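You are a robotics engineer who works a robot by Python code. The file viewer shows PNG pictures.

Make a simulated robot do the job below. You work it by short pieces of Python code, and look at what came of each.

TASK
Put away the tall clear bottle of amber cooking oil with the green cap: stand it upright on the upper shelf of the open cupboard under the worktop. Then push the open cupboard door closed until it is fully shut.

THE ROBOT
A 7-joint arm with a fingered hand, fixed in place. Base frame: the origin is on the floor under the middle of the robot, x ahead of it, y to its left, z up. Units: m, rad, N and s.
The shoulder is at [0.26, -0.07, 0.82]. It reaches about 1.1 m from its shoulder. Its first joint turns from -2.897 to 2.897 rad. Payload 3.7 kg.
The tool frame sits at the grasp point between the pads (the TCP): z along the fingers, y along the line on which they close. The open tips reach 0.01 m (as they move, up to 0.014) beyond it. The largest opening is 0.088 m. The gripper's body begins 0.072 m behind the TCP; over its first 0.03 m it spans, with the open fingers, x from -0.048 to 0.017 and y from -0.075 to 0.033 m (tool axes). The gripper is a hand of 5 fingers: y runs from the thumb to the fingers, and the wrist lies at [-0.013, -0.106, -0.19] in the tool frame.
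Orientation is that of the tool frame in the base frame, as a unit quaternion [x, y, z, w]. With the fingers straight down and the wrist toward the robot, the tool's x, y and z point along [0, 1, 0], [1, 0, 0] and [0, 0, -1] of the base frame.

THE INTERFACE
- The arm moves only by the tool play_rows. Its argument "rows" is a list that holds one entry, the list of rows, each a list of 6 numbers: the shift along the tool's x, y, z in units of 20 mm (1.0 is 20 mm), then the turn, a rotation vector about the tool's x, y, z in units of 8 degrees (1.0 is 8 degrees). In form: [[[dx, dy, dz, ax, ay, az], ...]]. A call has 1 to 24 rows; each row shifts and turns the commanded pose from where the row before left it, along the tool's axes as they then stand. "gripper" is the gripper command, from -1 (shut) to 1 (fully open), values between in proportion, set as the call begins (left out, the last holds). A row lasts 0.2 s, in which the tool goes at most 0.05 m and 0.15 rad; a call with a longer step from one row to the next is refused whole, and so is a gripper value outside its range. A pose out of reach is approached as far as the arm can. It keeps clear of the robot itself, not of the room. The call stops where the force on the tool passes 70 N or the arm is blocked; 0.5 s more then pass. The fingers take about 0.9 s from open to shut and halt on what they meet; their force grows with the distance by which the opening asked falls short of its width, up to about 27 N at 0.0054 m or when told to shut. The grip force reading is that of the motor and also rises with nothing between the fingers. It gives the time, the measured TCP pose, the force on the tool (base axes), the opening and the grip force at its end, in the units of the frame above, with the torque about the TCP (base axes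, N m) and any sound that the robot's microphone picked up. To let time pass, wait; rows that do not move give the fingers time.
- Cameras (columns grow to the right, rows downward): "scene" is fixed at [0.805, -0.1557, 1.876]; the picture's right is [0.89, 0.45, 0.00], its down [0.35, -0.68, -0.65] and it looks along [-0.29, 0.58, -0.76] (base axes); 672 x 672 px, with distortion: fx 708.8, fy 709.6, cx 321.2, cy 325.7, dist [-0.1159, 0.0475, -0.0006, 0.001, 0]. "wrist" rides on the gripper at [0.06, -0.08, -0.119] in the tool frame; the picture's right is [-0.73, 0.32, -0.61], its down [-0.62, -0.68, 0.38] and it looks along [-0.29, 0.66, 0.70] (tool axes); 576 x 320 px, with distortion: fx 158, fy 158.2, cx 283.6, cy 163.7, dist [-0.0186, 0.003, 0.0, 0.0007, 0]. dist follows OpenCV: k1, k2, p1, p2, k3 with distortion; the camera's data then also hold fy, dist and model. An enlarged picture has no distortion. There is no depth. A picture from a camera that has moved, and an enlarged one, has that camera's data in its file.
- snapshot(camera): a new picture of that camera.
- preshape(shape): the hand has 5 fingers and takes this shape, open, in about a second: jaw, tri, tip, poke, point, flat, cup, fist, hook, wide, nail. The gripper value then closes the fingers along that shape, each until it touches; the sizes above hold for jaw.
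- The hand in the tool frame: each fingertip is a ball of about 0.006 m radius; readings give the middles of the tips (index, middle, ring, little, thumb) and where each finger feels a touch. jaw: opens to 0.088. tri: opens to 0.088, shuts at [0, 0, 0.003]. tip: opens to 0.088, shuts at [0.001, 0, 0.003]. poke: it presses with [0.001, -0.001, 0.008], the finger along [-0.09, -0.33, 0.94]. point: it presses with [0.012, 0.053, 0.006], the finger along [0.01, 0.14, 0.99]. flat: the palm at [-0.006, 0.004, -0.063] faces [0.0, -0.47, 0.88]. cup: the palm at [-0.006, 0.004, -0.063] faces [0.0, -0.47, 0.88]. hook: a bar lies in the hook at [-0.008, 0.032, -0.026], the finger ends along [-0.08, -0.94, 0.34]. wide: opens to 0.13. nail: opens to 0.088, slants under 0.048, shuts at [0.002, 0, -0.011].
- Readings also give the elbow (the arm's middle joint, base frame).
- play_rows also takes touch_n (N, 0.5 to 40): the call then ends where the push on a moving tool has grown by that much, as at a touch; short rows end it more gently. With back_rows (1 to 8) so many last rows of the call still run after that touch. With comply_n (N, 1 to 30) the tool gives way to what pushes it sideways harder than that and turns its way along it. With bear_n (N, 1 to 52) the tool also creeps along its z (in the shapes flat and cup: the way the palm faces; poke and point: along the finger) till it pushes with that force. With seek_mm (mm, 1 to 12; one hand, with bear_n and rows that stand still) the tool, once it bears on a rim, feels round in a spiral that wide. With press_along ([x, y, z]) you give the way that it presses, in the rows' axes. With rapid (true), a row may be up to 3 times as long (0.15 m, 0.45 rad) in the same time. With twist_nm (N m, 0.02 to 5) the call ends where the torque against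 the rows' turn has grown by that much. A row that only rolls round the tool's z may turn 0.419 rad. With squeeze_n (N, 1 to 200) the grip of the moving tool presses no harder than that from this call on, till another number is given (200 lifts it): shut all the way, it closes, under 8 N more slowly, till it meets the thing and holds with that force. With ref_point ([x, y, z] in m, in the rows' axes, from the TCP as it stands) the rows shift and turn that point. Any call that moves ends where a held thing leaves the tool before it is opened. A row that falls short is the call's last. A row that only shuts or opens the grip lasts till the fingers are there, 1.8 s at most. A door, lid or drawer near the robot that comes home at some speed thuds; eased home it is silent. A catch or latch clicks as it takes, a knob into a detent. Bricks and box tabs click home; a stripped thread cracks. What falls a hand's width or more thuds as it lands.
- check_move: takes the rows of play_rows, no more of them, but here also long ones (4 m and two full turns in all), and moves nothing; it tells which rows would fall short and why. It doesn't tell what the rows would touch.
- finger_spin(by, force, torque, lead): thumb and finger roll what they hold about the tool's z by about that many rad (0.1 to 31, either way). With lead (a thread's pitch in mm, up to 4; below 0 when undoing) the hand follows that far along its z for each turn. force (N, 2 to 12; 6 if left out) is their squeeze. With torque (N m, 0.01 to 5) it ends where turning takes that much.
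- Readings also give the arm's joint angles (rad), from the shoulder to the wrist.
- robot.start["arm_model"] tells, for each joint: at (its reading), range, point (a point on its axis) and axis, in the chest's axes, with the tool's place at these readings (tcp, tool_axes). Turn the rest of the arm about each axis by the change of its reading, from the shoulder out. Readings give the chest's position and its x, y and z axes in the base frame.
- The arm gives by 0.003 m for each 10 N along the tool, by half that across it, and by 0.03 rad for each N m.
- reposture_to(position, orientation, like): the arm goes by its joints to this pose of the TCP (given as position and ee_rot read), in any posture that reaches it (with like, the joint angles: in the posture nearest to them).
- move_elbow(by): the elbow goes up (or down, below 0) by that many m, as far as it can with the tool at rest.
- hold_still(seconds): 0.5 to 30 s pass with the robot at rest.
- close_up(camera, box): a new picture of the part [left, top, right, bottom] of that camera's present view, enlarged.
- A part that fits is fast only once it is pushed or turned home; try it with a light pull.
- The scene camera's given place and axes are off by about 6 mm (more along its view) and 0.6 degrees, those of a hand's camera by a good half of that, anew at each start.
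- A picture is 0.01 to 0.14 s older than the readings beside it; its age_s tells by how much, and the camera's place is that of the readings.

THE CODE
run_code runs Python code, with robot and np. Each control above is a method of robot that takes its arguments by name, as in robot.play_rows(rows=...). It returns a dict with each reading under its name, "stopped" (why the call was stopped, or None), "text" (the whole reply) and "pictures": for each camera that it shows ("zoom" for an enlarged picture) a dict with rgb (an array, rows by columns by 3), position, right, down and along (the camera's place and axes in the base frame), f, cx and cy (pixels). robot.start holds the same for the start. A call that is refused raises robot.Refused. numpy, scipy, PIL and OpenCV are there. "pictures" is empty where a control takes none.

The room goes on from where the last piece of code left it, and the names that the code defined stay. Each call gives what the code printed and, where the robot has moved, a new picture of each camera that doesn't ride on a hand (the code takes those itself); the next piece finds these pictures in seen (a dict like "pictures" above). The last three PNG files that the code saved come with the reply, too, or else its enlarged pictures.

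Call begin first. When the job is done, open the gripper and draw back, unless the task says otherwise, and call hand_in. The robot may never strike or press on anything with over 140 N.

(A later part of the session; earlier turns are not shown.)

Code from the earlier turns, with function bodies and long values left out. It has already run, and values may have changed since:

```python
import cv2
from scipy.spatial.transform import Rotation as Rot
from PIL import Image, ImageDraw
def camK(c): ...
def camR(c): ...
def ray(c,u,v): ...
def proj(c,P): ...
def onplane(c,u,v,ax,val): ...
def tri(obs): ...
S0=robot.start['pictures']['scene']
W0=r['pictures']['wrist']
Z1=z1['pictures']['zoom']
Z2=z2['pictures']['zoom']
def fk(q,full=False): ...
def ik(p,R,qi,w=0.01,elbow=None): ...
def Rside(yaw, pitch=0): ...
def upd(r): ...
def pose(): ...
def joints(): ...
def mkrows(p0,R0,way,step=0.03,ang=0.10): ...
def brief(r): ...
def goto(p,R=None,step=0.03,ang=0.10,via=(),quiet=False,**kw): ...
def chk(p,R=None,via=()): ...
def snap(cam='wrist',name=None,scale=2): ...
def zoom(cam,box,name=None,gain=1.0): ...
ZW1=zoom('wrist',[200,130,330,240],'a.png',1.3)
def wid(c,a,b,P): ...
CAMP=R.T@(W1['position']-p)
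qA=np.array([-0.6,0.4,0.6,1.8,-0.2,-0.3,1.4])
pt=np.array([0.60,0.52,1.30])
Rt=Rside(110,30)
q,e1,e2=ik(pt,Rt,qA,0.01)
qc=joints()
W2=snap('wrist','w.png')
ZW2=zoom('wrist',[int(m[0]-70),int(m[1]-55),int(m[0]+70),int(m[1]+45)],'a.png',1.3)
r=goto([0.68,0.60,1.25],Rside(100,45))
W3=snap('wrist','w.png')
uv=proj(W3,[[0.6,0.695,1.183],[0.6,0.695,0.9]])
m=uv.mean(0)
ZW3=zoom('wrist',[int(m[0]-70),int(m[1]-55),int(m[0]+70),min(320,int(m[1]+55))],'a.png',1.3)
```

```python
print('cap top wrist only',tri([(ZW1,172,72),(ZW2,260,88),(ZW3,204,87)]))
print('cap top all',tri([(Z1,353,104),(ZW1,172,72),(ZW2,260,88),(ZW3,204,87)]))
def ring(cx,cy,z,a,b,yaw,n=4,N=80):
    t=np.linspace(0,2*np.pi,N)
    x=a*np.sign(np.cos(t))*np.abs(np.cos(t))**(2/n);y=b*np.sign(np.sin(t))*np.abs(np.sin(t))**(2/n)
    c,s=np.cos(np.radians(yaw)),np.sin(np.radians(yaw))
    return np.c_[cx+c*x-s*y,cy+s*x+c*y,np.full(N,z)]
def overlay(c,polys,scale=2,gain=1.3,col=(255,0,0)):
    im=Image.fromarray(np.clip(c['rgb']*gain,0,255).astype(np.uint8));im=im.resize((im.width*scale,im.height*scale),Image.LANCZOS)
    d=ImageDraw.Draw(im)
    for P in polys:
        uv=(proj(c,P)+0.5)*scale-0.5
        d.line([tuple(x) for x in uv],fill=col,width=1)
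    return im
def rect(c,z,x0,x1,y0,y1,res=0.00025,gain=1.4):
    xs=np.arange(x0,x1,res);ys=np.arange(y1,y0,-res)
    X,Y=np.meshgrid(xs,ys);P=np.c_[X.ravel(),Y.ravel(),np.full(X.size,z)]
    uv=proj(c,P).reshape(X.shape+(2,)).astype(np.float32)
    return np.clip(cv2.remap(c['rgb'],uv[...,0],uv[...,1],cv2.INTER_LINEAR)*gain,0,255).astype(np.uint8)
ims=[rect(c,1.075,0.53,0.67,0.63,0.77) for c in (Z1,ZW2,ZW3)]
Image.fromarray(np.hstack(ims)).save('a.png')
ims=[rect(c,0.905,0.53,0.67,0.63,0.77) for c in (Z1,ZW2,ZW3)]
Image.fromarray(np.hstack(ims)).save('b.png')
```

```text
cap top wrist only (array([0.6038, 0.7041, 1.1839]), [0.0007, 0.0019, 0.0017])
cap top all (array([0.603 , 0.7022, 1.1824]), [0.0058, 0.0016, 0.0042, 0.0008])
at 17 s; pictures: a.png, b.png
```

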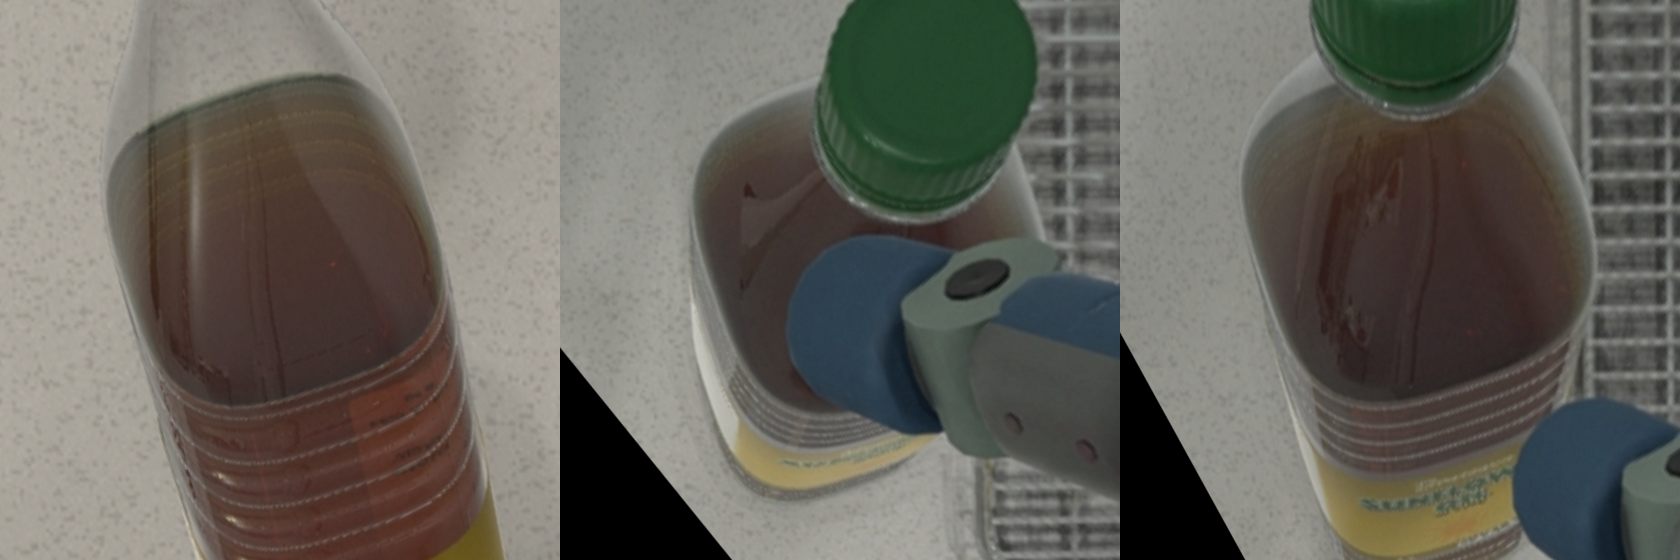

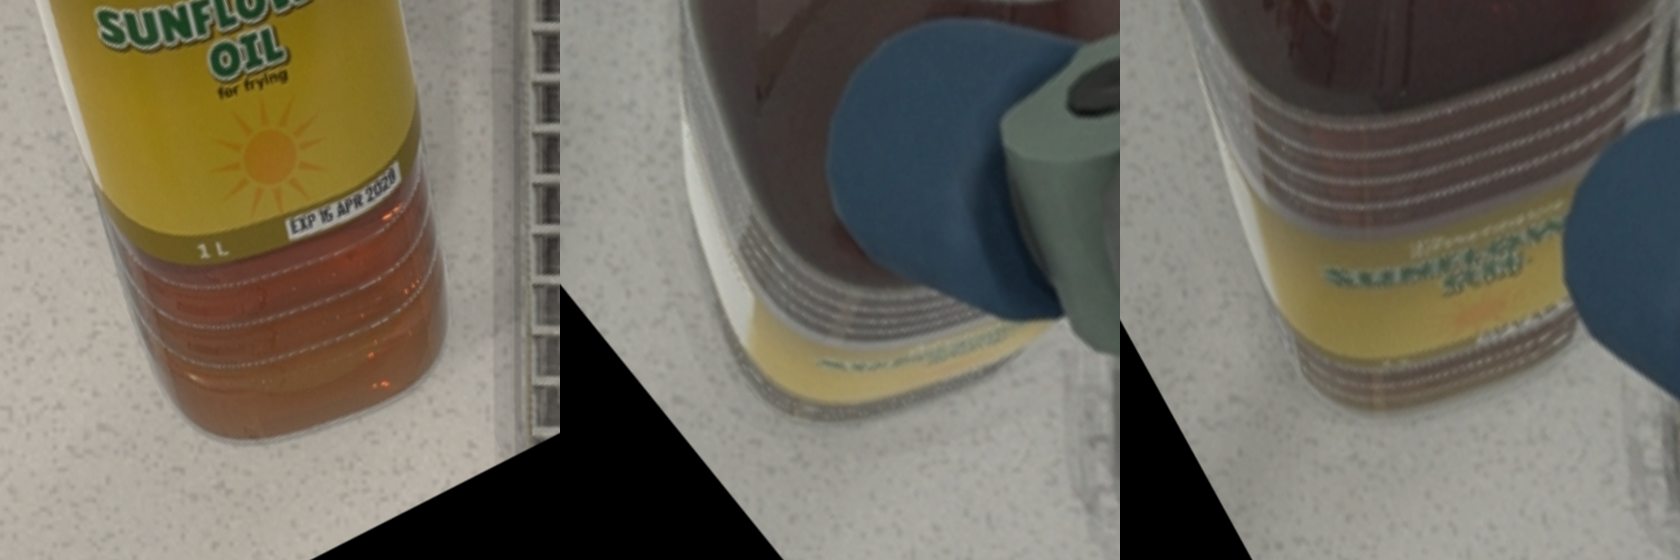

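```python
bx,by,byaw=0.6045,0.7045,19
polys=[ring(bx,by,z,0.039,0.039,byaw) for z in (0.91,1.0,1.08)]+[ring(bx,by,1.183,0.017,0.017,0,2)]
a=overlay(ZW3,polys);b=overlay(ZW2,polys);c=overlay(ZW1,polys)
a.save('a.png');b.save('b.png');c.save('c.png')
```

```text
at 17 s; pictures: a.png, b.png, c.png
```

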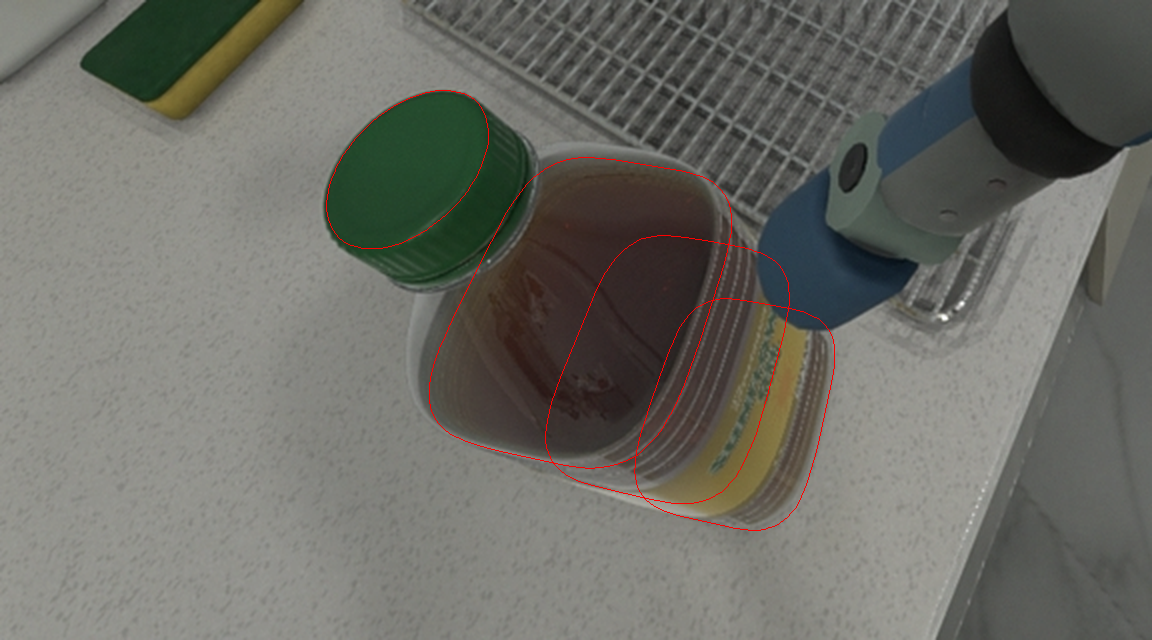

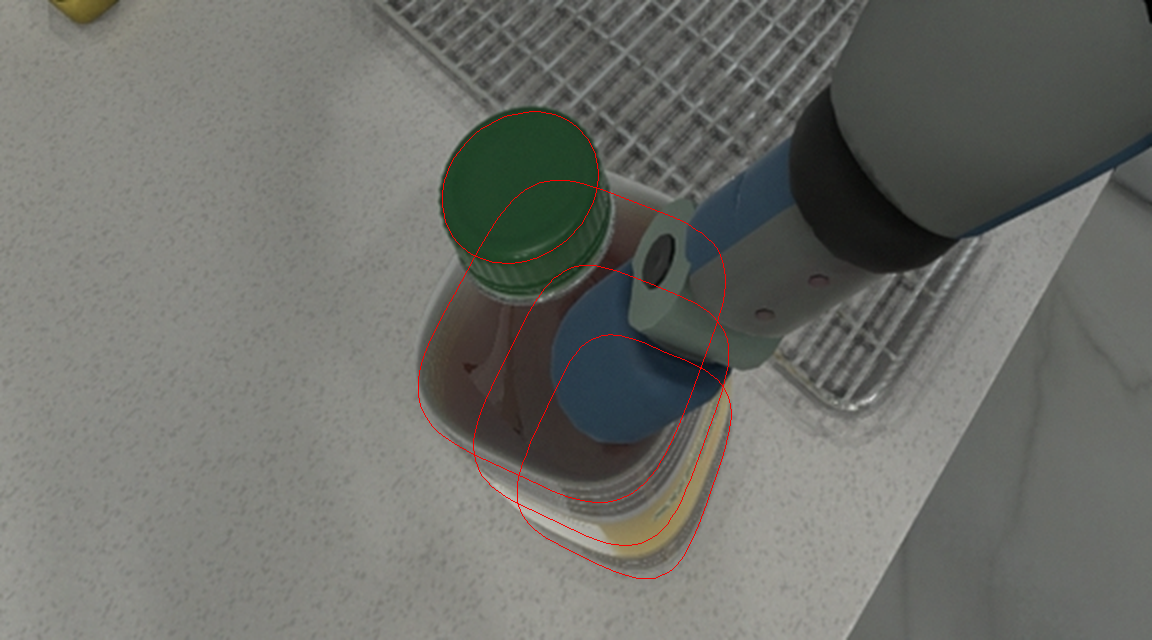

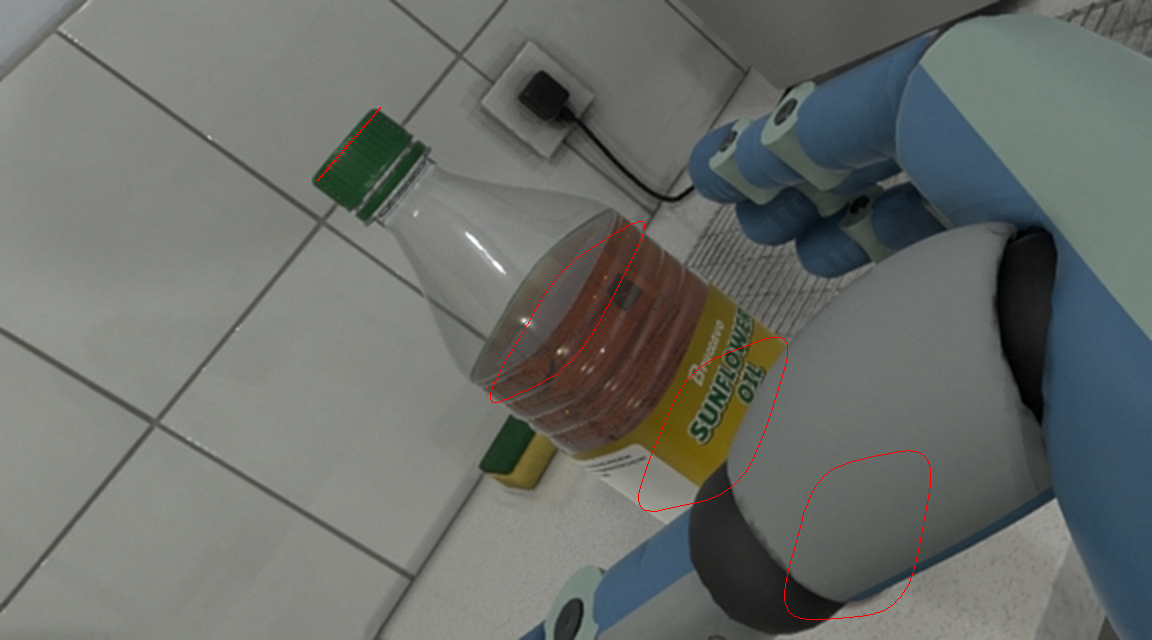

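```python
BOX={'door':([0.445,0.235,0.14],[0.512,0.63,0.87]),
     'top':([-1,0.595,0.865],[1.4,1.2,0.903]),
     'rdoor':([0.875,0.59,0.1],[1.3,1.2,0.87]),
     'lcab':([-1,0.585,0.1],[0.515,1.2,0.87]),
     'shelf':([0.5,0.63,0.50],[0.9,1.2,0.56])}
def boxd(P,b):
    lo,hi=np.array(b[0]),np.array(b[1]);return np.linalg.norm(np.maximum(0,np.maximum(lo-P,P-hi)),axis=-1)
def spheres(q):
    p,R,pts,axs=fk(q,True);S=[]
    def seg(a,b,r,nm,n=10):
        for t in np.linspace(0,1,n):S.append((a+(b-a)*t,r,nm))
    seg(pts[1],pts[3],0.075,'upper');seg(pts[3]-axs[3]*0.04,pts[3]+axs[3]*0.04,0.07,'elbow',3)
    seg(pts[3],pts[4],0.07,'fore0',4);seg(pts[4],pts[5],0.055,'fore')
    seg(pts[5]-axs[5]*0.03,pts[5]+axs[5]*0.03,0.055,'wrist',3)
    seg(pts[6],pts[6]+axs[6]*0.06,0.045,'flange',3)
    S.append((p+R@CAMP,0.025,'cam'))
    seg(p+R@[-0.013,-0.02,-0.09],p+R@[-0.013,0.03,-0.04],0.036,'palm',3)
    return S
def clear(q,boxes=None):
    S=spheres(q);out={}
    for k,b in (boxes or BOX).items():
        d=[(boxd(c,b)-r,nm) for c,r,nm in S];m=min(d);out[k]=(round(float(m[0]),3),m[1])
    return out
r=goto([0.72,0.50,1.10],Rside(110,0),via=[([0.70,0.52,1.22],Rside(105,25))])
print(clear(joints()))
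q=joints()
for z in (1.0,0.9,0.8,0.72):
    q,e1,e2=ik(np.array([0.72,0.50,z]),Rside(110),q);print(z,q,fk(q,True)[2][3],clear(q))
```

```text
stopped: None | clock=19.7 position=[0.7229, 0.5021, 1.1006] ee_rot=[0.405, 0.58, 0.405, -0.58] wrist_force=[0.7, -0.3, -0.3] wrist_torque=[0.01, -0.02, 0.04] width=0.0877 grip_force=0.1 joint angles=[0.258, 0.89, 1.585, 1.782, 0.147, -0.243, 0.536] elbow=[0.6213, -0.1225, 1.1114]
    joints allow a turn about the tool's z of: [3.142, -1.222]
{'door': (0.217, 'wrist'), 'top': (0.186, 'palm'), 'rdoor': (0.235, 'palm'), 'lcab': (0.305, 'flange'), 'shelf': (0.516, 'palm')}
1.0 [ 0.2372  1.0702  1.5465  1.9055  0.0107 -0.3862  0.4912] [ 0.6678 -0.1262  1.0422] {'door': (0.153, 'wrist'), 'top': (0.112, 'palm'), 'rdoor': (0.165, 'palm'), 'lcab': (0.252, 'flange'), 'shelf': (0.419, 'palm')}
0.9 [ 0.2122  1.2581  1.4796  1.9671 -0.1413 -0.4803  0.4445] [ 0.7035 -0.1236  0.9591] {'door': (0.112, 'wrist'), 'top': (0.086, 'palm'), 'rdoor': (0.128, 'palm'), 'lcab': (0.228, 'flange'), 'shelf': (0.327, 'palm')}
0.8 [ 0.1966  1.4533  1.4049  1.9767 -0.3089 -0.5266  0.4027] [ 0.7229 -0.1208  0.867 ] {'door': (0.107, 'wrist'), 'top': (0.109, 'palm'), 'rdoor': (0.127, 'palm'), 'lcab': (0.227, 'flange'), 'shelf': (0.24, 'palm')}
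0.72 [ 0.1936  1.6149  1.3511  1.9465 -0.4561 -0.5262  0.3803] [ 0.7245 -0.1202  0.7895] {'door': (0.108, 'wrist'), 'top': (0.164, 'palm'), 'rdoor': (0.127, 'palm'), 'lcab': (0.227, 'flange'), 'shelf': (0.179, 'palm')}
at 20 s; pictures: scene
```

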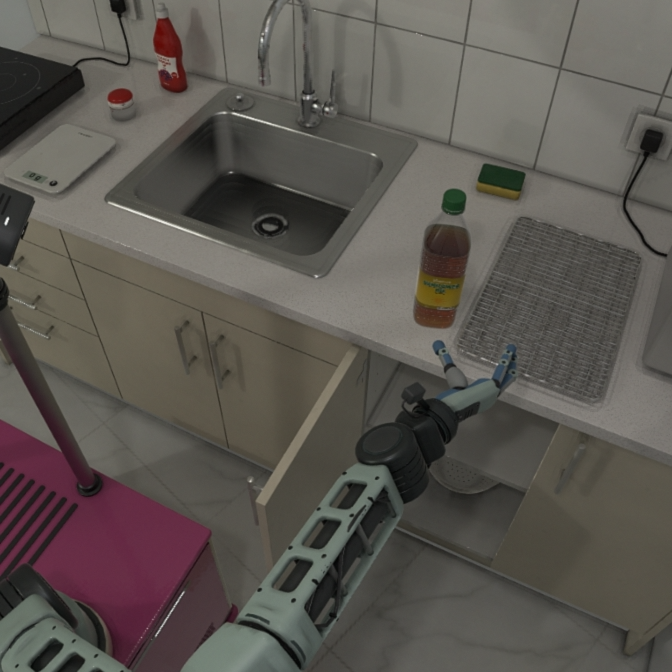

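```python
for nm,(u,v) in dict(b1=(523,436),b2=(560,345),wallfloor=(430,240)).items():
    print(nm,onplane(W0,u/2,v/2,2,0.0))
for x in (0.9,1.0,1.1,1.2,1.3):
    print(x,[onplane(W0,u/2,v/2,0,x) for u,v in [(912,145),(1088,268),(757,232),(873,333),(710,508)]])
W4=snap('wrist','w.png')
Image.fromarray(np.clip(W0['rgb']*1.6,0,255).astype(np.uint8)).resize((1152,640),Image.LANCZOS).save('a.png')
```

```text
b1 [ 0.7946 -0.2239  0.    ]
b2 [ 1.3394 -0.1993  0.    ]
wallfloor [1.3262 0.6442 0.    ]
0.9 [array([0.9   , 0.0147, 1.3788]), array([ 0.9   , -0.3237,  1.4794]), array([0.9   , 0.0187, 1.1591]), array([ 0.9   , -0.3279,  1.2154]), array([ 0.9   , -1.1747,  0.2941])]
1.0 [array([ 1.    , -0.0371,  1.3932]), array([ 1.    , -0.4287,  1.5097]), array([ 1.    , -0.0324,  1.139 ]), array([ 1.    , -0.4336,  1.2041]), array([ 1.    , -1.4137,  0.1378])]
1.1 [array([ 1.1   , -0.0888,  1.4076]), array([ 1.1   , -0.5337,  1.5399]), array([ 1.1   , -0.0835,  1.1188]), array([ 1.1   , -0.5393,  1.1928]), array([ 1.1   , -1.6527, -0.0186])]
1.2 [array([ 1.2   , -0.1406,  1.422 ]), array([ 1.2   , -0.6388,  1.5702]), array([ 1.2   , -0.1346,  1.0987]), array([ 1.2   , -0.6449,  1.1815]), array([ 1.2   , -1.8917, -0.1749])]
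1.3 [array([ 1.3   , -0.1923,  1.4364]), array([ 1.3   , -0.7438,  1.6004]), array([ 1.3   , -0.1857,  1.0785]), array([ 1.3   , -0.7506,  1.1702]), array([ 1.3   , -2.1306, -0.3312])]
at 20 s; pictures: w.png, a.png
```

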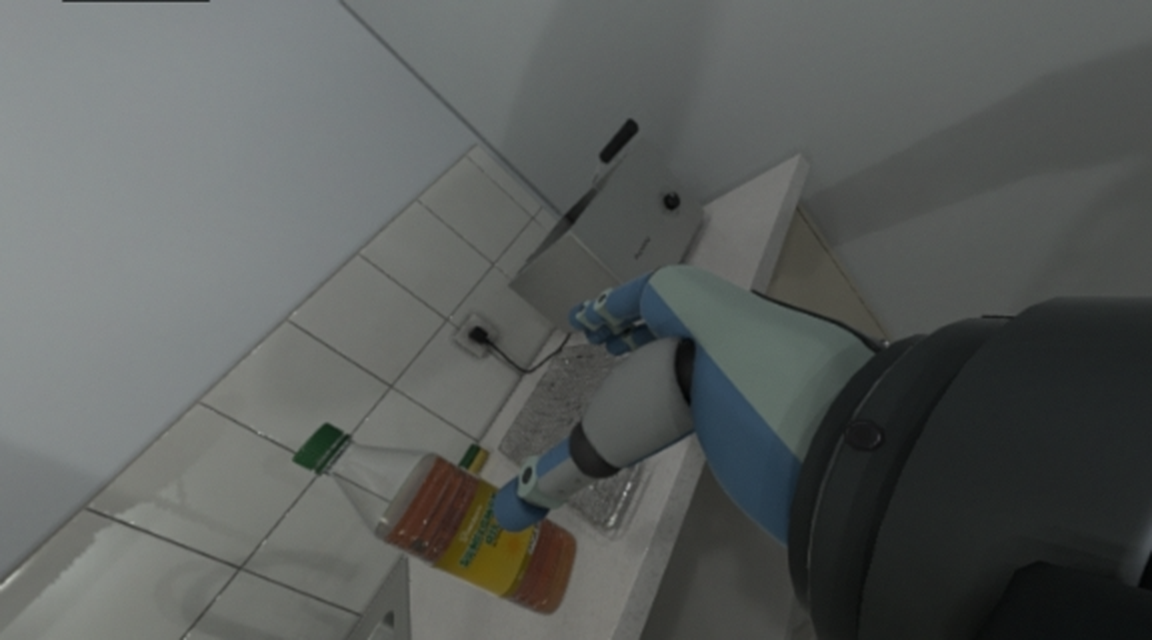

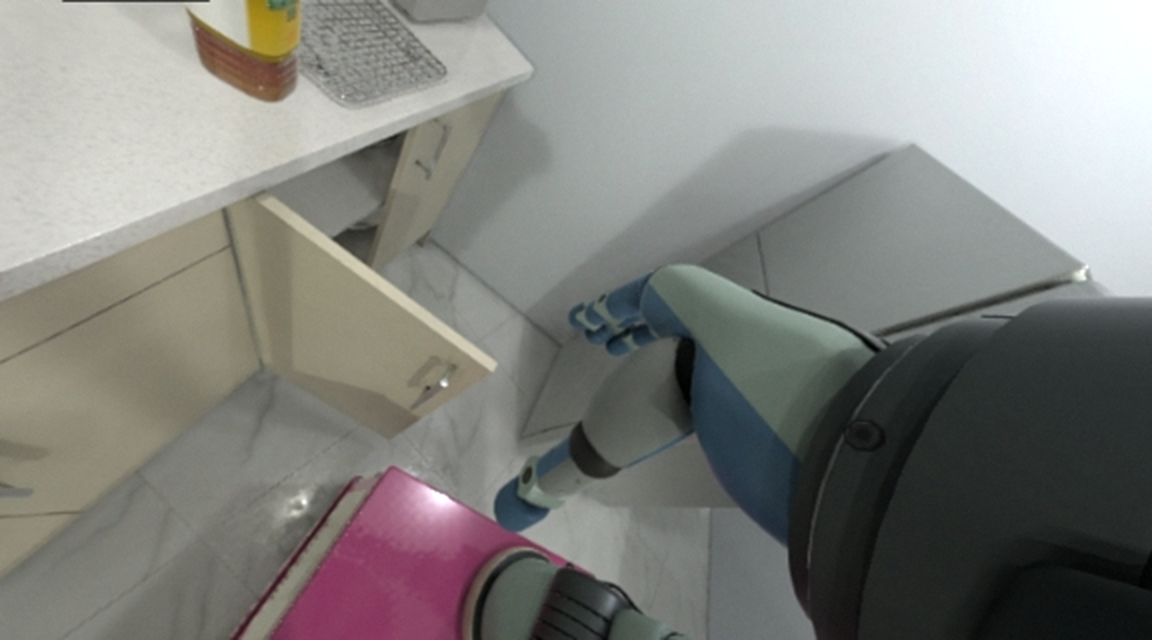

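```python
BOX['fridge']=([0.77,-0.9,0],[1.4,-0.20,1.5])
r=upd(robot.move_elbow(by=0.10));brief(r);print(clear(joints()))
r=goto([0.72,0.52,1.0],Rside(110,0));print(clear(joints()))
r=goto([0.72,0.52,0.90],Rside(110,0));print(clear(joints()))
```

```text
stopped: None | clock=21.5 position=[0.726, 0.5013, 1.1003] ee_rot=[0.405, 0.58, 0.405, -0.58] wrist_force=[0.4, 0.0, -0.3] wrist_torque=[0.0, -0.02, -0.03] width=0.0877 grip_force=0.1 joint angles=[0.164, 0.552, 1.187, 1.78, -0.789, -0.389, 1.791] elbow=[0.5198, -0.0733, 1.2094]
{'door': (0.205, 'wrist'), 'top': (0.186, 'palm'), 'rdoor': (0.235, 'palm'), 'lcab': (0.307, 'flange'), 'shelf': (0.515, 'palm'), 'fridge': (0.175, 'elbow')}
stopped: None | clock=22.7 position=[0.719, 0.5191, 1.0006] ee_rot=[0.405, 0.58, 0.406, -0.579] wrist_force=[-0.1, -0.2, 0.4] wrist_torque=[0.03, -0.02, -0.02] width=0.0877 grip_force=0.1 joint angles=[0.005, 0.618, 0.993, 1.878, -0.644, -0.583, 1.592] elbow=[0.5528, -0.0351, 1.1872]
    joints allow a turn about the tool's z of: [3.316, -5.411]
{'door': (0.129, 'wrist'), 'top': (0.099, 'palm'), 'rdoor': (0.158, 'palm'), 'lcab': (0.239, 'flange'), 'shelf': (0.414, 'palm'), 'fridge': (0.17, 'elbow')}
stopped: None | clock=23.9 position=[0.7201, 0.5202, 0.899] ee_rot=[0.404, 0.58, 0.405, -0.579] wrist_force=[-0.4, -0.3, -0.9] wrist_torque=[0.0, 0.0, 0.0] width=0.0877 grip_force=0.1 joint angles=[-0.068, 0.764, 0.894, 1.932, -0.62, -0.731, 1.431] elbow=[0.5999, -0.0148, 1.1386]
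    joints allow a turn about the tool's z of: [3.491, -5.236]
{'door': (0.091, 'wrist'), 'top': (0.067, 'palm'), 'rdoor': (0.115, 'palm'), 'lcab': (0.215, 'flange'), 'shelf': (0.318, 'palm'), 'fridge': (0.149, 'elbow')}
at 24 s; pictures: scene
```

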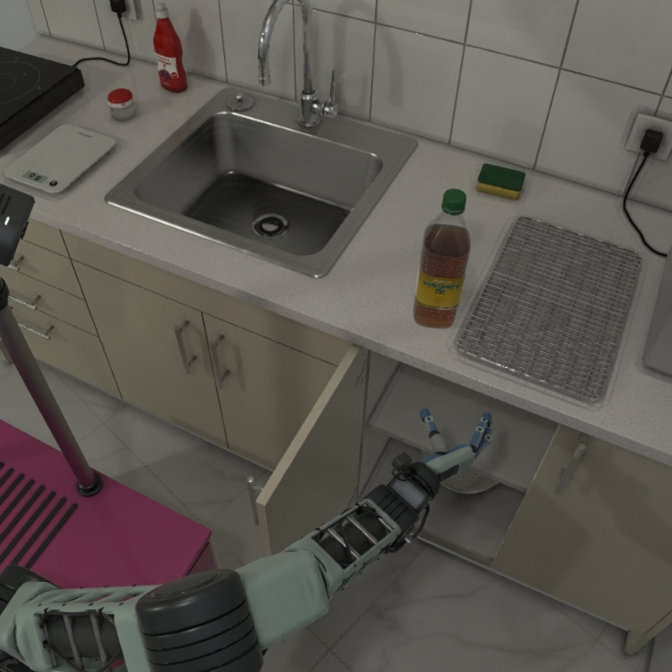

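```python
def snapg(name,gain=1.8):
    c=snap('wrist')
    im=Image.fromarray((255*np.clip(c['rgb']/255.*gain,0,1)).astype(np.uint8));im.resize((1152,640),Image.LANCZOS).save(name)
    return c
W5=snapg('a.png')
r=goto([0.73,0.52,0.80],Rside(110,0));print(clear(joints()))
W6=snapg('b.png')
r=goto([0.73,0.52,0.70],Rside(110,0));print(clear(joints()))
W7=snapg('c.png')
```

```text
stopped: None | clock=25.2 position=[0.727, 0.5188, 0.8013] ee_rot=[0.408, 0.578, 0.409, -0.577] wrist_force=[-0.4, -0.6, -0.4] wrist_torque=[0.0, 0.01, 0.01] width=0.0877 grip_force=0.0 joint angles=[-0.12, 0.929, 0.805, 1.93, -0.651, -0.853, 1.33] elbow=[0.647, 0.006, 1.0769]
    joints allow a turn about the tool's z of: [3.665, -5.236]
{'door': (0.096, 'wrist'), 'top': (0.094, 'palm'), 'rdoor': (0.11, 'palm'), 'lcab': (0.221, 'flange'), 'shelf': (0.232, 'palm'), 'fridge': (0.139, 'elbow')}
stopped: None | clock=27.1 position=[0.7317, 0.5199, 0.6992] ee_rot=[-0.405, -0.58, -0.405, 0.58] wrist_force=[1.1, 0.5, 0.8] wrist_torque=[-0.02, -0.01, 0.03] width=0.0877 grip_force=0.2 joint angles=[-0.164, 1.114, 0.726, 1.873, -0.735, -0.939, 1.272] elbow=[0.682, 0.0263, 0.9966]
    joints allow a turn about the tool's z of: [3.84, -5.061]
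{'door': (0.102, 'wrist'), 'top': (0.171, 'palm'), 'rdoor': (0.106, 'palm'), 'lcab': (0.225, 'flange'), 'shelf': (0.152, 'palm'), 'fridge': (0.142, 'elbow')}
at 27 s; pictures: scene, a.png, b.png, c.png
```

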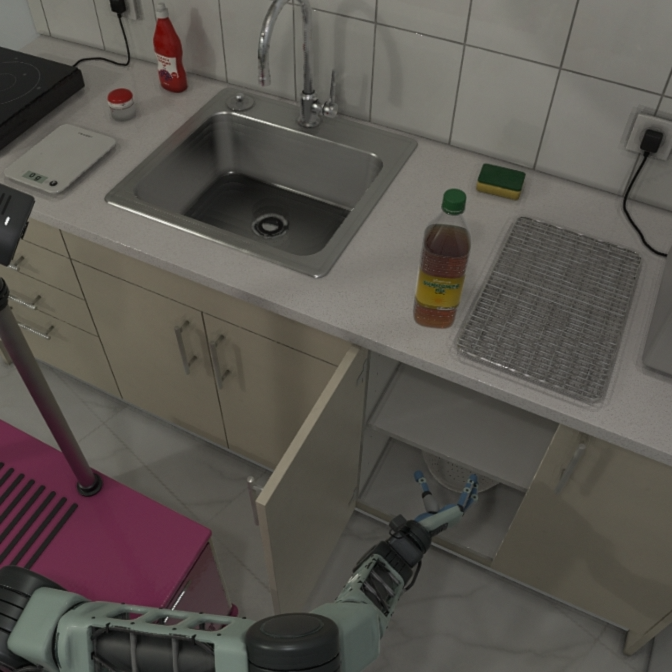

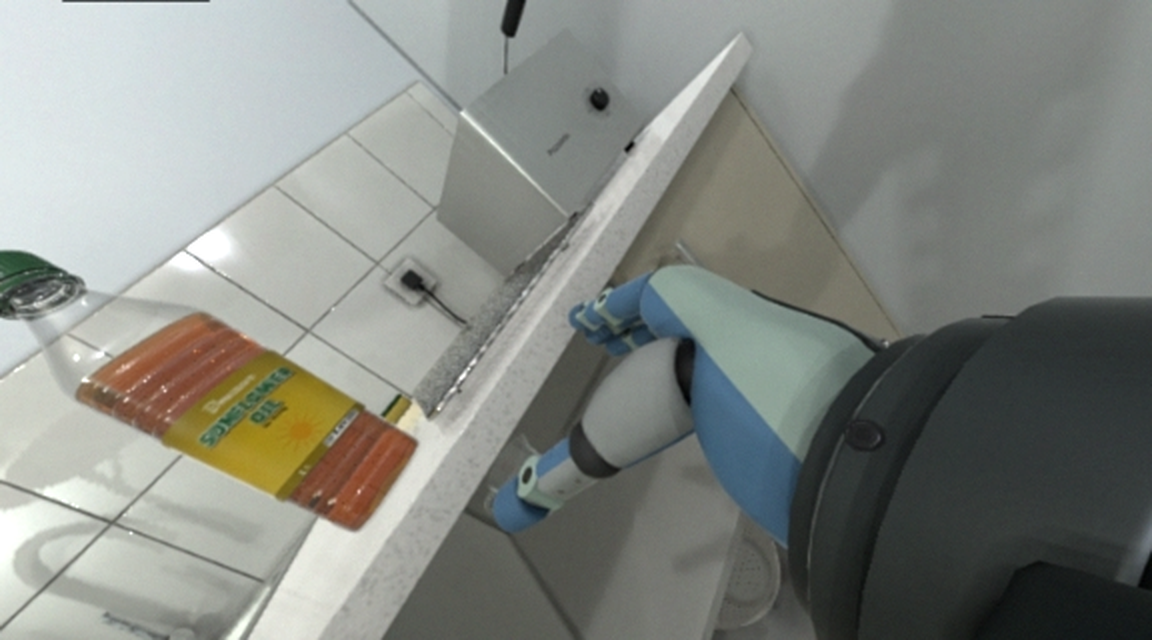

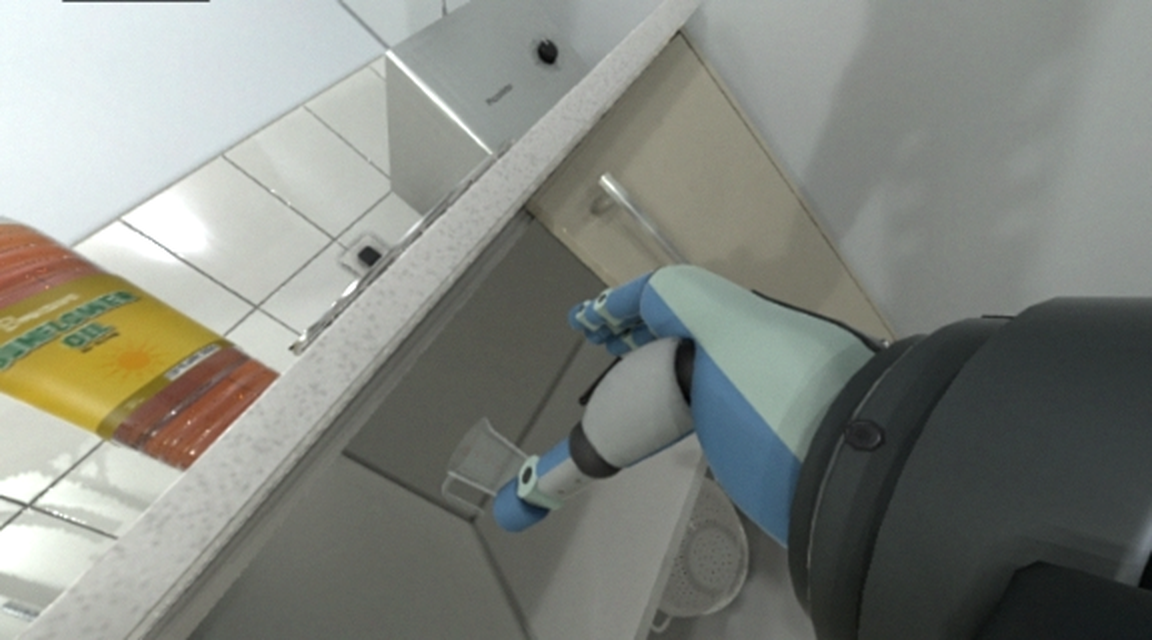

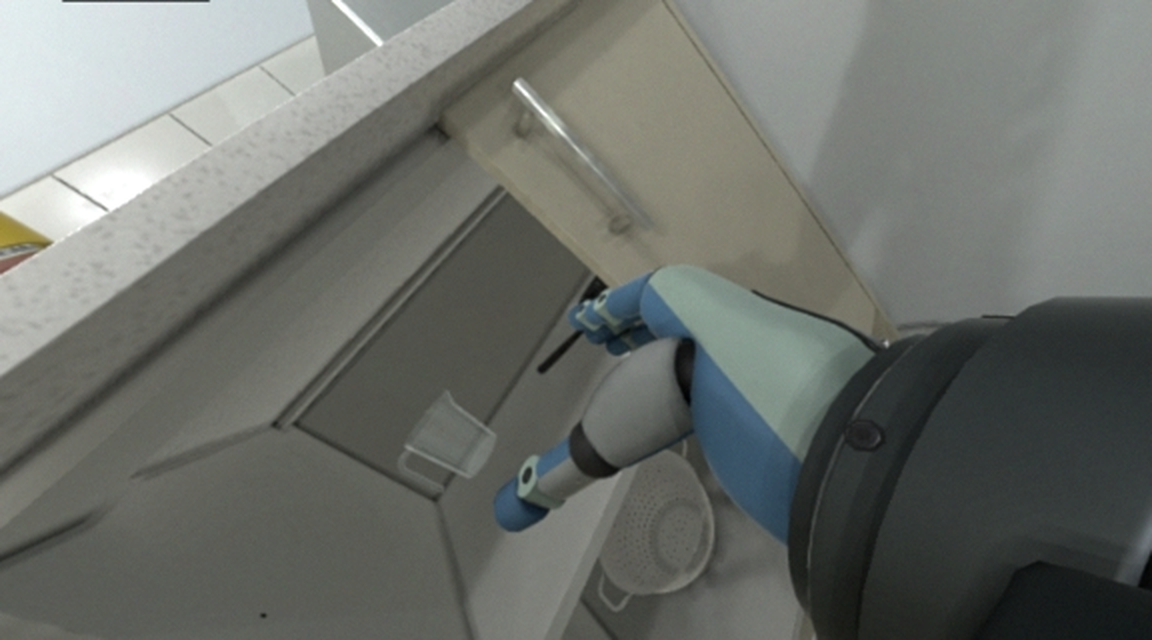

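```python
def virt(c,yaw=90,pitch=0,f=450,W=1100,H=900,gain=1.8):
    a=np.radians(yaw);b=np.radians(pitch)
    al=np.array([np.cos(a)*np.cos(b),np.sin(a)*np.cos(b),-np.sin(b)]);rt=np.array([np.sin(a),-np.cos(a),0]);dn=np.cross(al,rt)
    v=dict(position=np.array(c['position']),right=rt,down=dn,along=al,f=f,cx=W/2,cy=H/2)
    U,V=np.meshgrid(np.arange(W),np.arange(H))
    D=al+((U-W/2)/f)[...,None]*rt+((V-H/2)/f)[...,None]*dn
    q=D.reshape(-1,3)@camR(c).T
    x=q[:,0]/q[:,2];y=q[:,1]/q[:,2];r2=x*x+y*y
    d=c.get('dist');d=np.zeros(5) if d is None else d
    k=1+d[0]*r2+d[1]*r2*r2
    xd=x*k+2*d[2]*x*y+d[3]*(r2+2*x*x);yd=y*k+d[2]*(r2+2*y*y)+2*d[3]*x*y
    mu=(c['f']*xd+c['cx']);mv=(c.get('fy',c['f'])*yd+c['cy']);mu[(q[:,2]<0.05)|(r2>7)]=-10
    im=cv2.remap(c['rgb'],mu.reshape(H,W).astype(np.float32),mv.reshape(H,W).astype(np.float32),cv2.INTER_CUBIC)
    v['rgb']=np.clip(im*gain,0,255).astype(np.uint8)
    return v
V6=virt(W6);V7=virt(W7)
r=goto([0.74,0.53,0.58],Rside(105,15));print(clear(joints()))
W8=snap('wrist');V8=virt(W8)
for v,n in((V6,'a.png'),(V7,'b.png'),(V8,'c.png')):
    Image.fromarray(v['rgb']).save(n);print(v['position'])
```

```text
stopped: None | clock=28.5 position=[0.7386, 0.529, 0.5796] ee_rot=[0.483, 0.631, 0.367, -0.483] wrist_force=[-0.1, 0.3, 0.0] wrist_torque=[-0.01, 0.0, -0.01] width=0.0877 grip_force=0.2 joint angles=[-0.304, 1.189, 0.574, 1.808, -0.529, -0.892, 1.052] elbow=[0.679, 0.0836, 0.9594]
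    joints allow a turn about the tool's z of: [3.84, -5.061]
{'door': (0.093, 'wrist'), 'top': (0.242, 'cam'), 'rdoor': (0.099, 'palm'), 'lcab': (0.218, 'cam'), 'shelf': (0.099, 'palm'), 'fridge': (0.195, 'elbow')}
[0.6916 0.3809 0.8599]
[0.6971 0.3815 0.7586]
[0.6879 0.4132 0.6684]
at 29 s; pictures: scene, a.png, b.png, c.png
```

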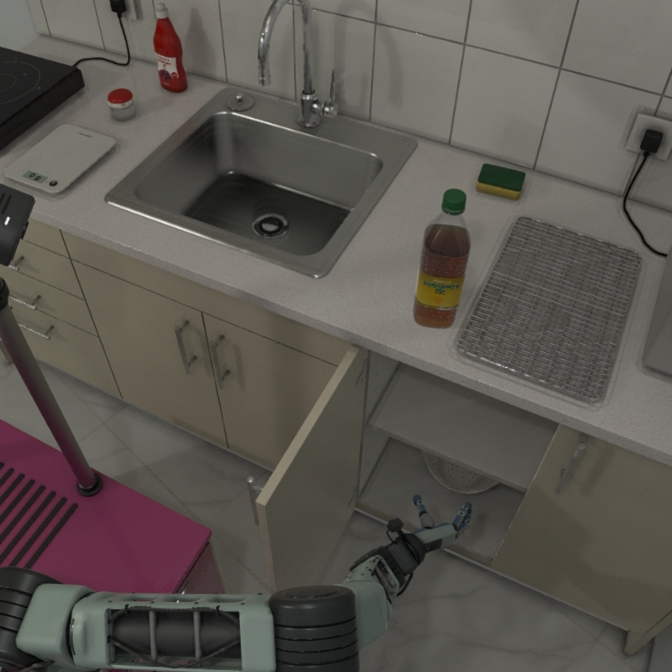

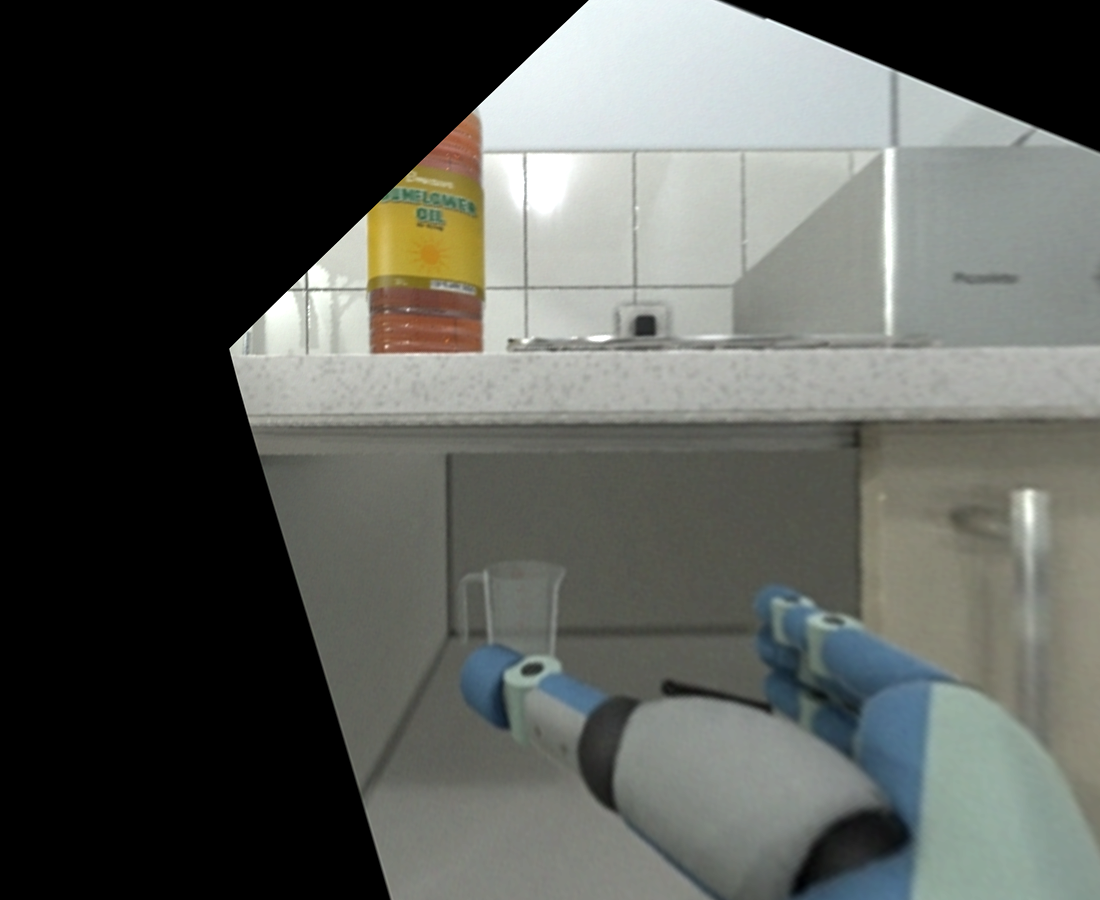

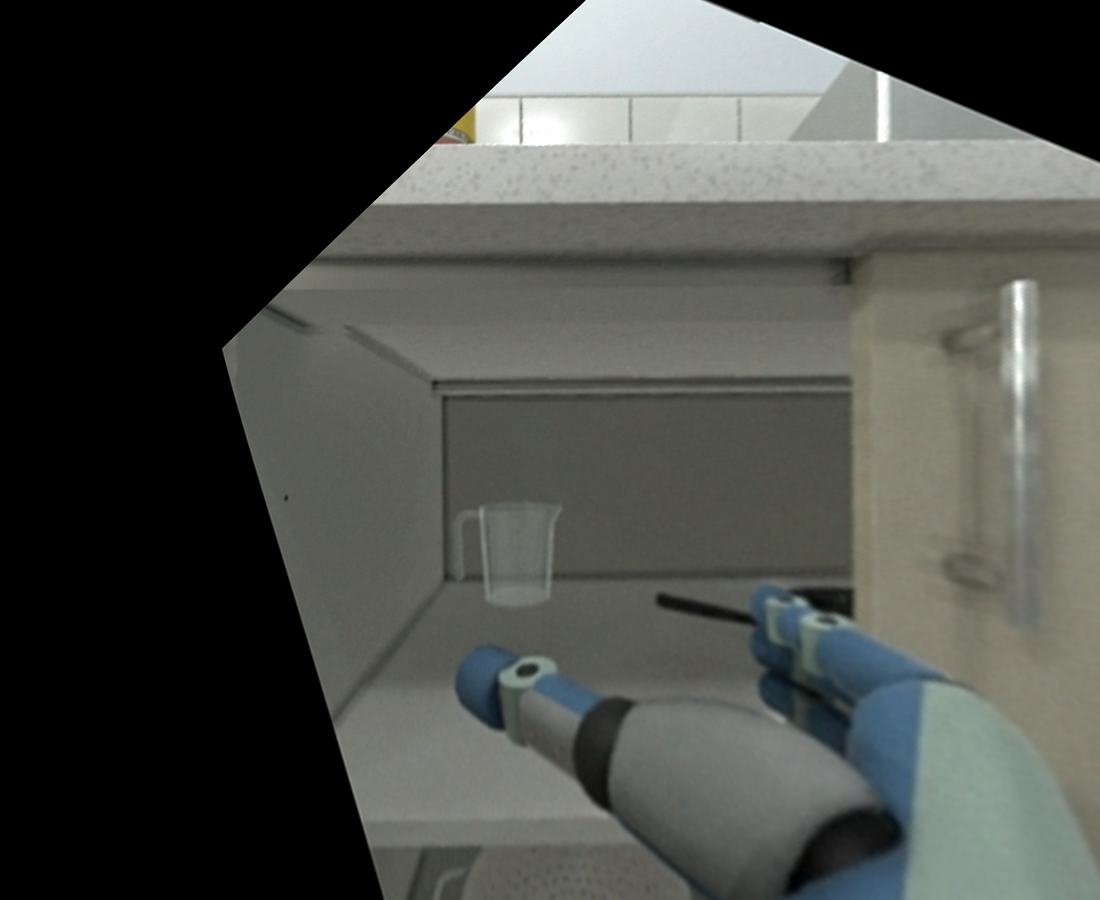

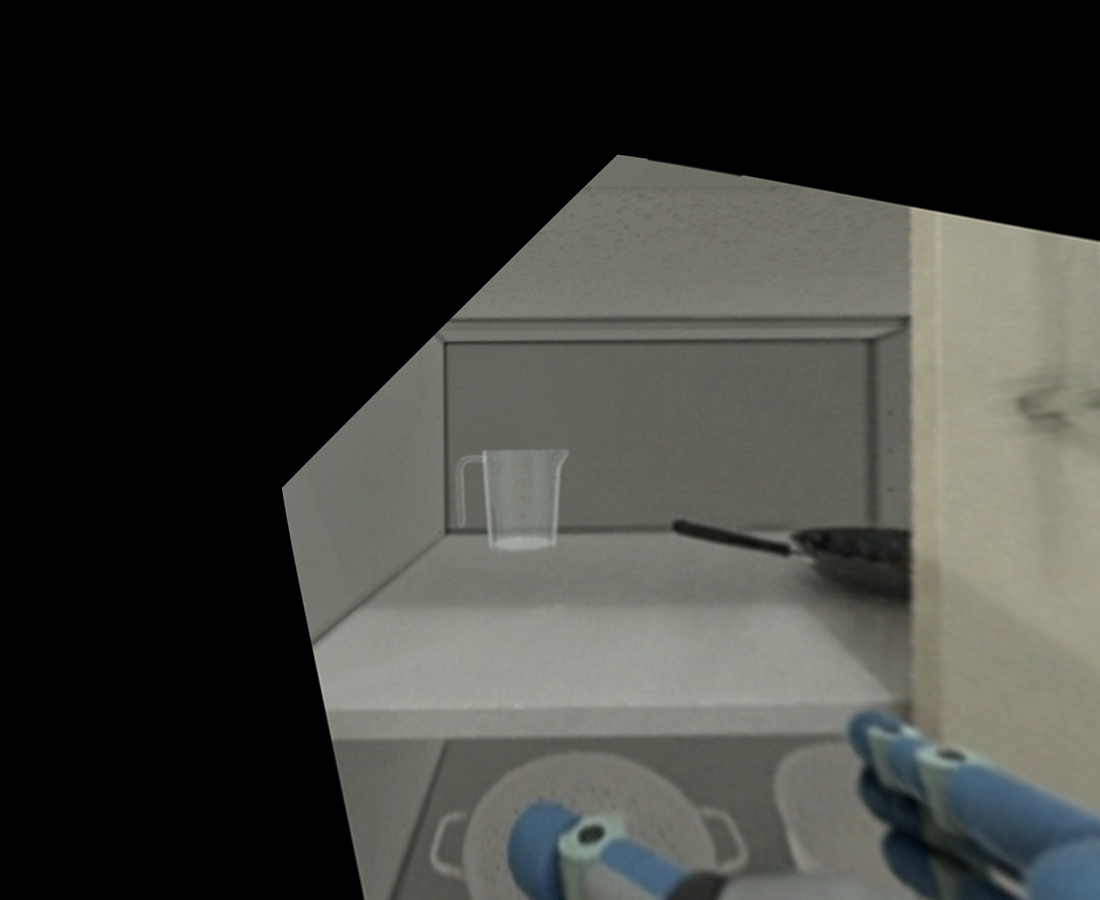

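```python
def line_yz(obs):
    A=[];b=[]
    for c,u,v in obs:
        o,w=ray(c,u,v);n=np.array([-w[2],w[1]]);n/=np.linalg.norm(n);A.append(n);b.append(n@o[1:])
    A=np.array(A);b=np.array(b);s=np.linalg.lstsq(A,b,rcond=None)[0];return s,A@s-b
print('worktop top edge',line_yz([(V6,550,351),(V7,550,143)]),line_yz([(V6,550,351),(V7,550,143),(Z2,300,125)]))
print('worktop low edge',line_yz([(V6,550,414),(V7,550,204)]))
print('rail top',line_yz([(V6,550,424),(V7,550,259)]))
print('rail low',line_yz([(V6,550,451),(V7,550,288)]))
print('shelf top edge',line_yz([(V7,500,819),(V8,500,707)]),line_yz([(V7,500,819),(V8,500,707),(Z2,286,333)]))
print('shelf low edge',line_yz([(V7,500,846),(V8,500,738)]))
print('shelf back',line_yz([(V6,600,634),(V7,600,579),(V8,600,531)]))
print('jug spout',tri([(V6,566,568),(V7,561,506),(V8,569,451)]))
print('pan handle',tri([(V6,664,687),(V7,657,599),(V8,674,526)]))
print('rdoor top corner',tri([(V6,877,422),(V7,873,252)]))
print('handle top',tri([(V6,1030,490),(V7,1019,281)]))
print('back left',tri([(V6,451,636),(V7,445,581),(V8,446,533)]))
```

```text
worktop top edge (array([0.6009, 0.9083]), array([-0., -0.])) (array([0.5911, 0.904 ]), array([-0.0021,  0.0019,  0.0008]))
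worktop low edge (array([0.5987, 0.8773]), array([0., 0.]))
rail top (array([0.6579, 0.8759]), array([-0.,  0.]))
rail low (array([0.6612, 0.8593]), array([-0.,  0.]))
shelf top edge (array([0.6712, 0.5211]), array([0., 0.])) (array([0.6518, 0.534 ]), array([-0.0023,  0.0016,  0.0008]))
shelf low edge (array([0.6728, 0.5023]), array([0., 0.]))
shelf back (array([1.1922, 0.5275]), array([-0.0006,  0.0013, -0.0007]))
jug spout (array([0.7168, 1.1164, 0.667 ]), [0.0009, 0.0017, 0.0008])
pan handle (array([0.8221, 0.9009, 0.5863]), [0.0012, 0.0015, 0.0003])
rdoor top corner (array([0.889 , 0.6507, 0.8767]), [0.0011, 0.0011])
handle top (array([0.9244, 0.5994, 0.8405]), [0.0002, 0.0002])
back left (array([0.5105, 1.1883, 0.5251]), [0.0034, 0.002, 0.0018])
at 29 s; pictures: none, as the robot has not moved
```

```python
BOX['shelf']=([0.5,0.65,0.50],[0.9,1.2,0.53])
r=goto([0.73,0.51,0.80],Rside(110,0),via=[([0.73,0.52,0.70],Rside(110))]);print(clear(joints()))
r=goto([0.70,0.51,1.05],Rside(109,0),via=[([0.72,0.51,0.95],Rside(110))]);print(clear(joints()))
r=upd(robot.preshape(shape='wide'));brief(r);print(r['fingertips'])
Rg=Rside(109);B=np.array([0.604,0.705,1.05])
r=goto(B-0.13*Rg[:,2],Rg);print(clear(joints()))
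uv=proj(S0,[B-0.10*Rg[:,2]])[0]
ZH=zoom('scene',[int(uv[0]-85),int(uv[1]-85),int(uv[0]+85),int(uv[1]+85)],'a.png',1.4)
W9=snapg('b.png',1.3)
```

```text
stopped: None | clock=30.8 position=[0.7293, 0.512, 0.8003] ee_rot=[0.408, 0.578, 0.408, -0.577] wrist_force=[-0.1, 0.1, -0.2] wrist_torque=[-0.03, 0.02, -0.04] width=0.0877 grip_force=0.1 joint angles=[-0.113, 0.923, 0.798, 1.939, -0.658, -0.859, 1.335] elbow=[0.6455, 0.0001, 1.0744]
    joints allow a turn about the tool's z of: [3.665, -5.236]
{'door': (0.097, 'wrist'), 'top': (0.099, 'palm'), 'rdoor': (0.113, 'palm'), 'lcab': (0.226, 'flange'), 'shelf': (0.271, 'palm'), 'fridge': (0.137, 'elbow')}
stopped: None | clock=33.3 position=[0.7003, 0.5079, 1.0505] ee_rot=[-0.408, -0.576, -0.409, 0.579] wrist_force=[-0.4, -0.2, 0.1] wrist_torque=[0.04, 0.02, 0.02] width=0.0877 grip_force=0.0 joint angles=[0.066, 0.517, 1.052, 1.89, -0.635, -0.538, 1.674] elbow=[0.5103, -0.0483, 1.2146]
    joints allow a turn about the tool's z of: [3.142, -5.585]
{'door': (0.15, 'wrist'), 'top': (0.142, 'palm'), 'rdoor': (0.205, 'palm'), 'lcab': (0.258, 'flange'), 'shelf': (0.5, 'palm'), 'fridge': (0.194, 'elbow')}
stopped: None | clock=34.2 position=[0.7002, 0.5079, 1.0501] ee_rot=[-0.408, -0.576, -0.409, 0.579] wrist_force=[-0.5, -0.4, 0.0] wrist_torque=[-0.02, 0.01, -0.01] width=0.1239 grip_force=0.0 joint angles=[0.066, 0.517, 1.052, 1.89, -0.635, -0.538, 1.674] elbow=[0.5103, -0.0483, 1.2146]
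[[0.0058, 0.0703, -0.0089], [-0.0095, 0.0685, -0.0099], [-0.0226, 0.0694, -0.0128], [-0.0377, 0.0629, -0.0292], [-0.0021, -0.0708, -0.0117]]
stopped: None | clock=35.4 position=[0.6478, 0.5827, 1.0491] ee_rot=[0.412, 0.576, 0.41, -0.575] wrist_force=[0.3, -0.3, 0.2] wrist_torque=[0.01, -0.02, 0.01] width=0.1297 grip_force=0.1 joint angles=[-0.197, 0.497, 0.923, 1.841, -0.361, -0.538, 1.487] elbow=[0.4924, 0.0097, 1.2171]
    joints allow a turn about the tool's z of: [3.316, -5.411]
{'door': (0.129, 'wrist'), 'top': (0.105, 'palm'), 'rdoor': (0.216, 'palm'), 'lcab': (0.19, 'flange'), 'shelf': (0.481, 'palm'), 'fridge': (0.241, 'elbow')}
at 35 s; pictures: scene, a.png, b.png
```

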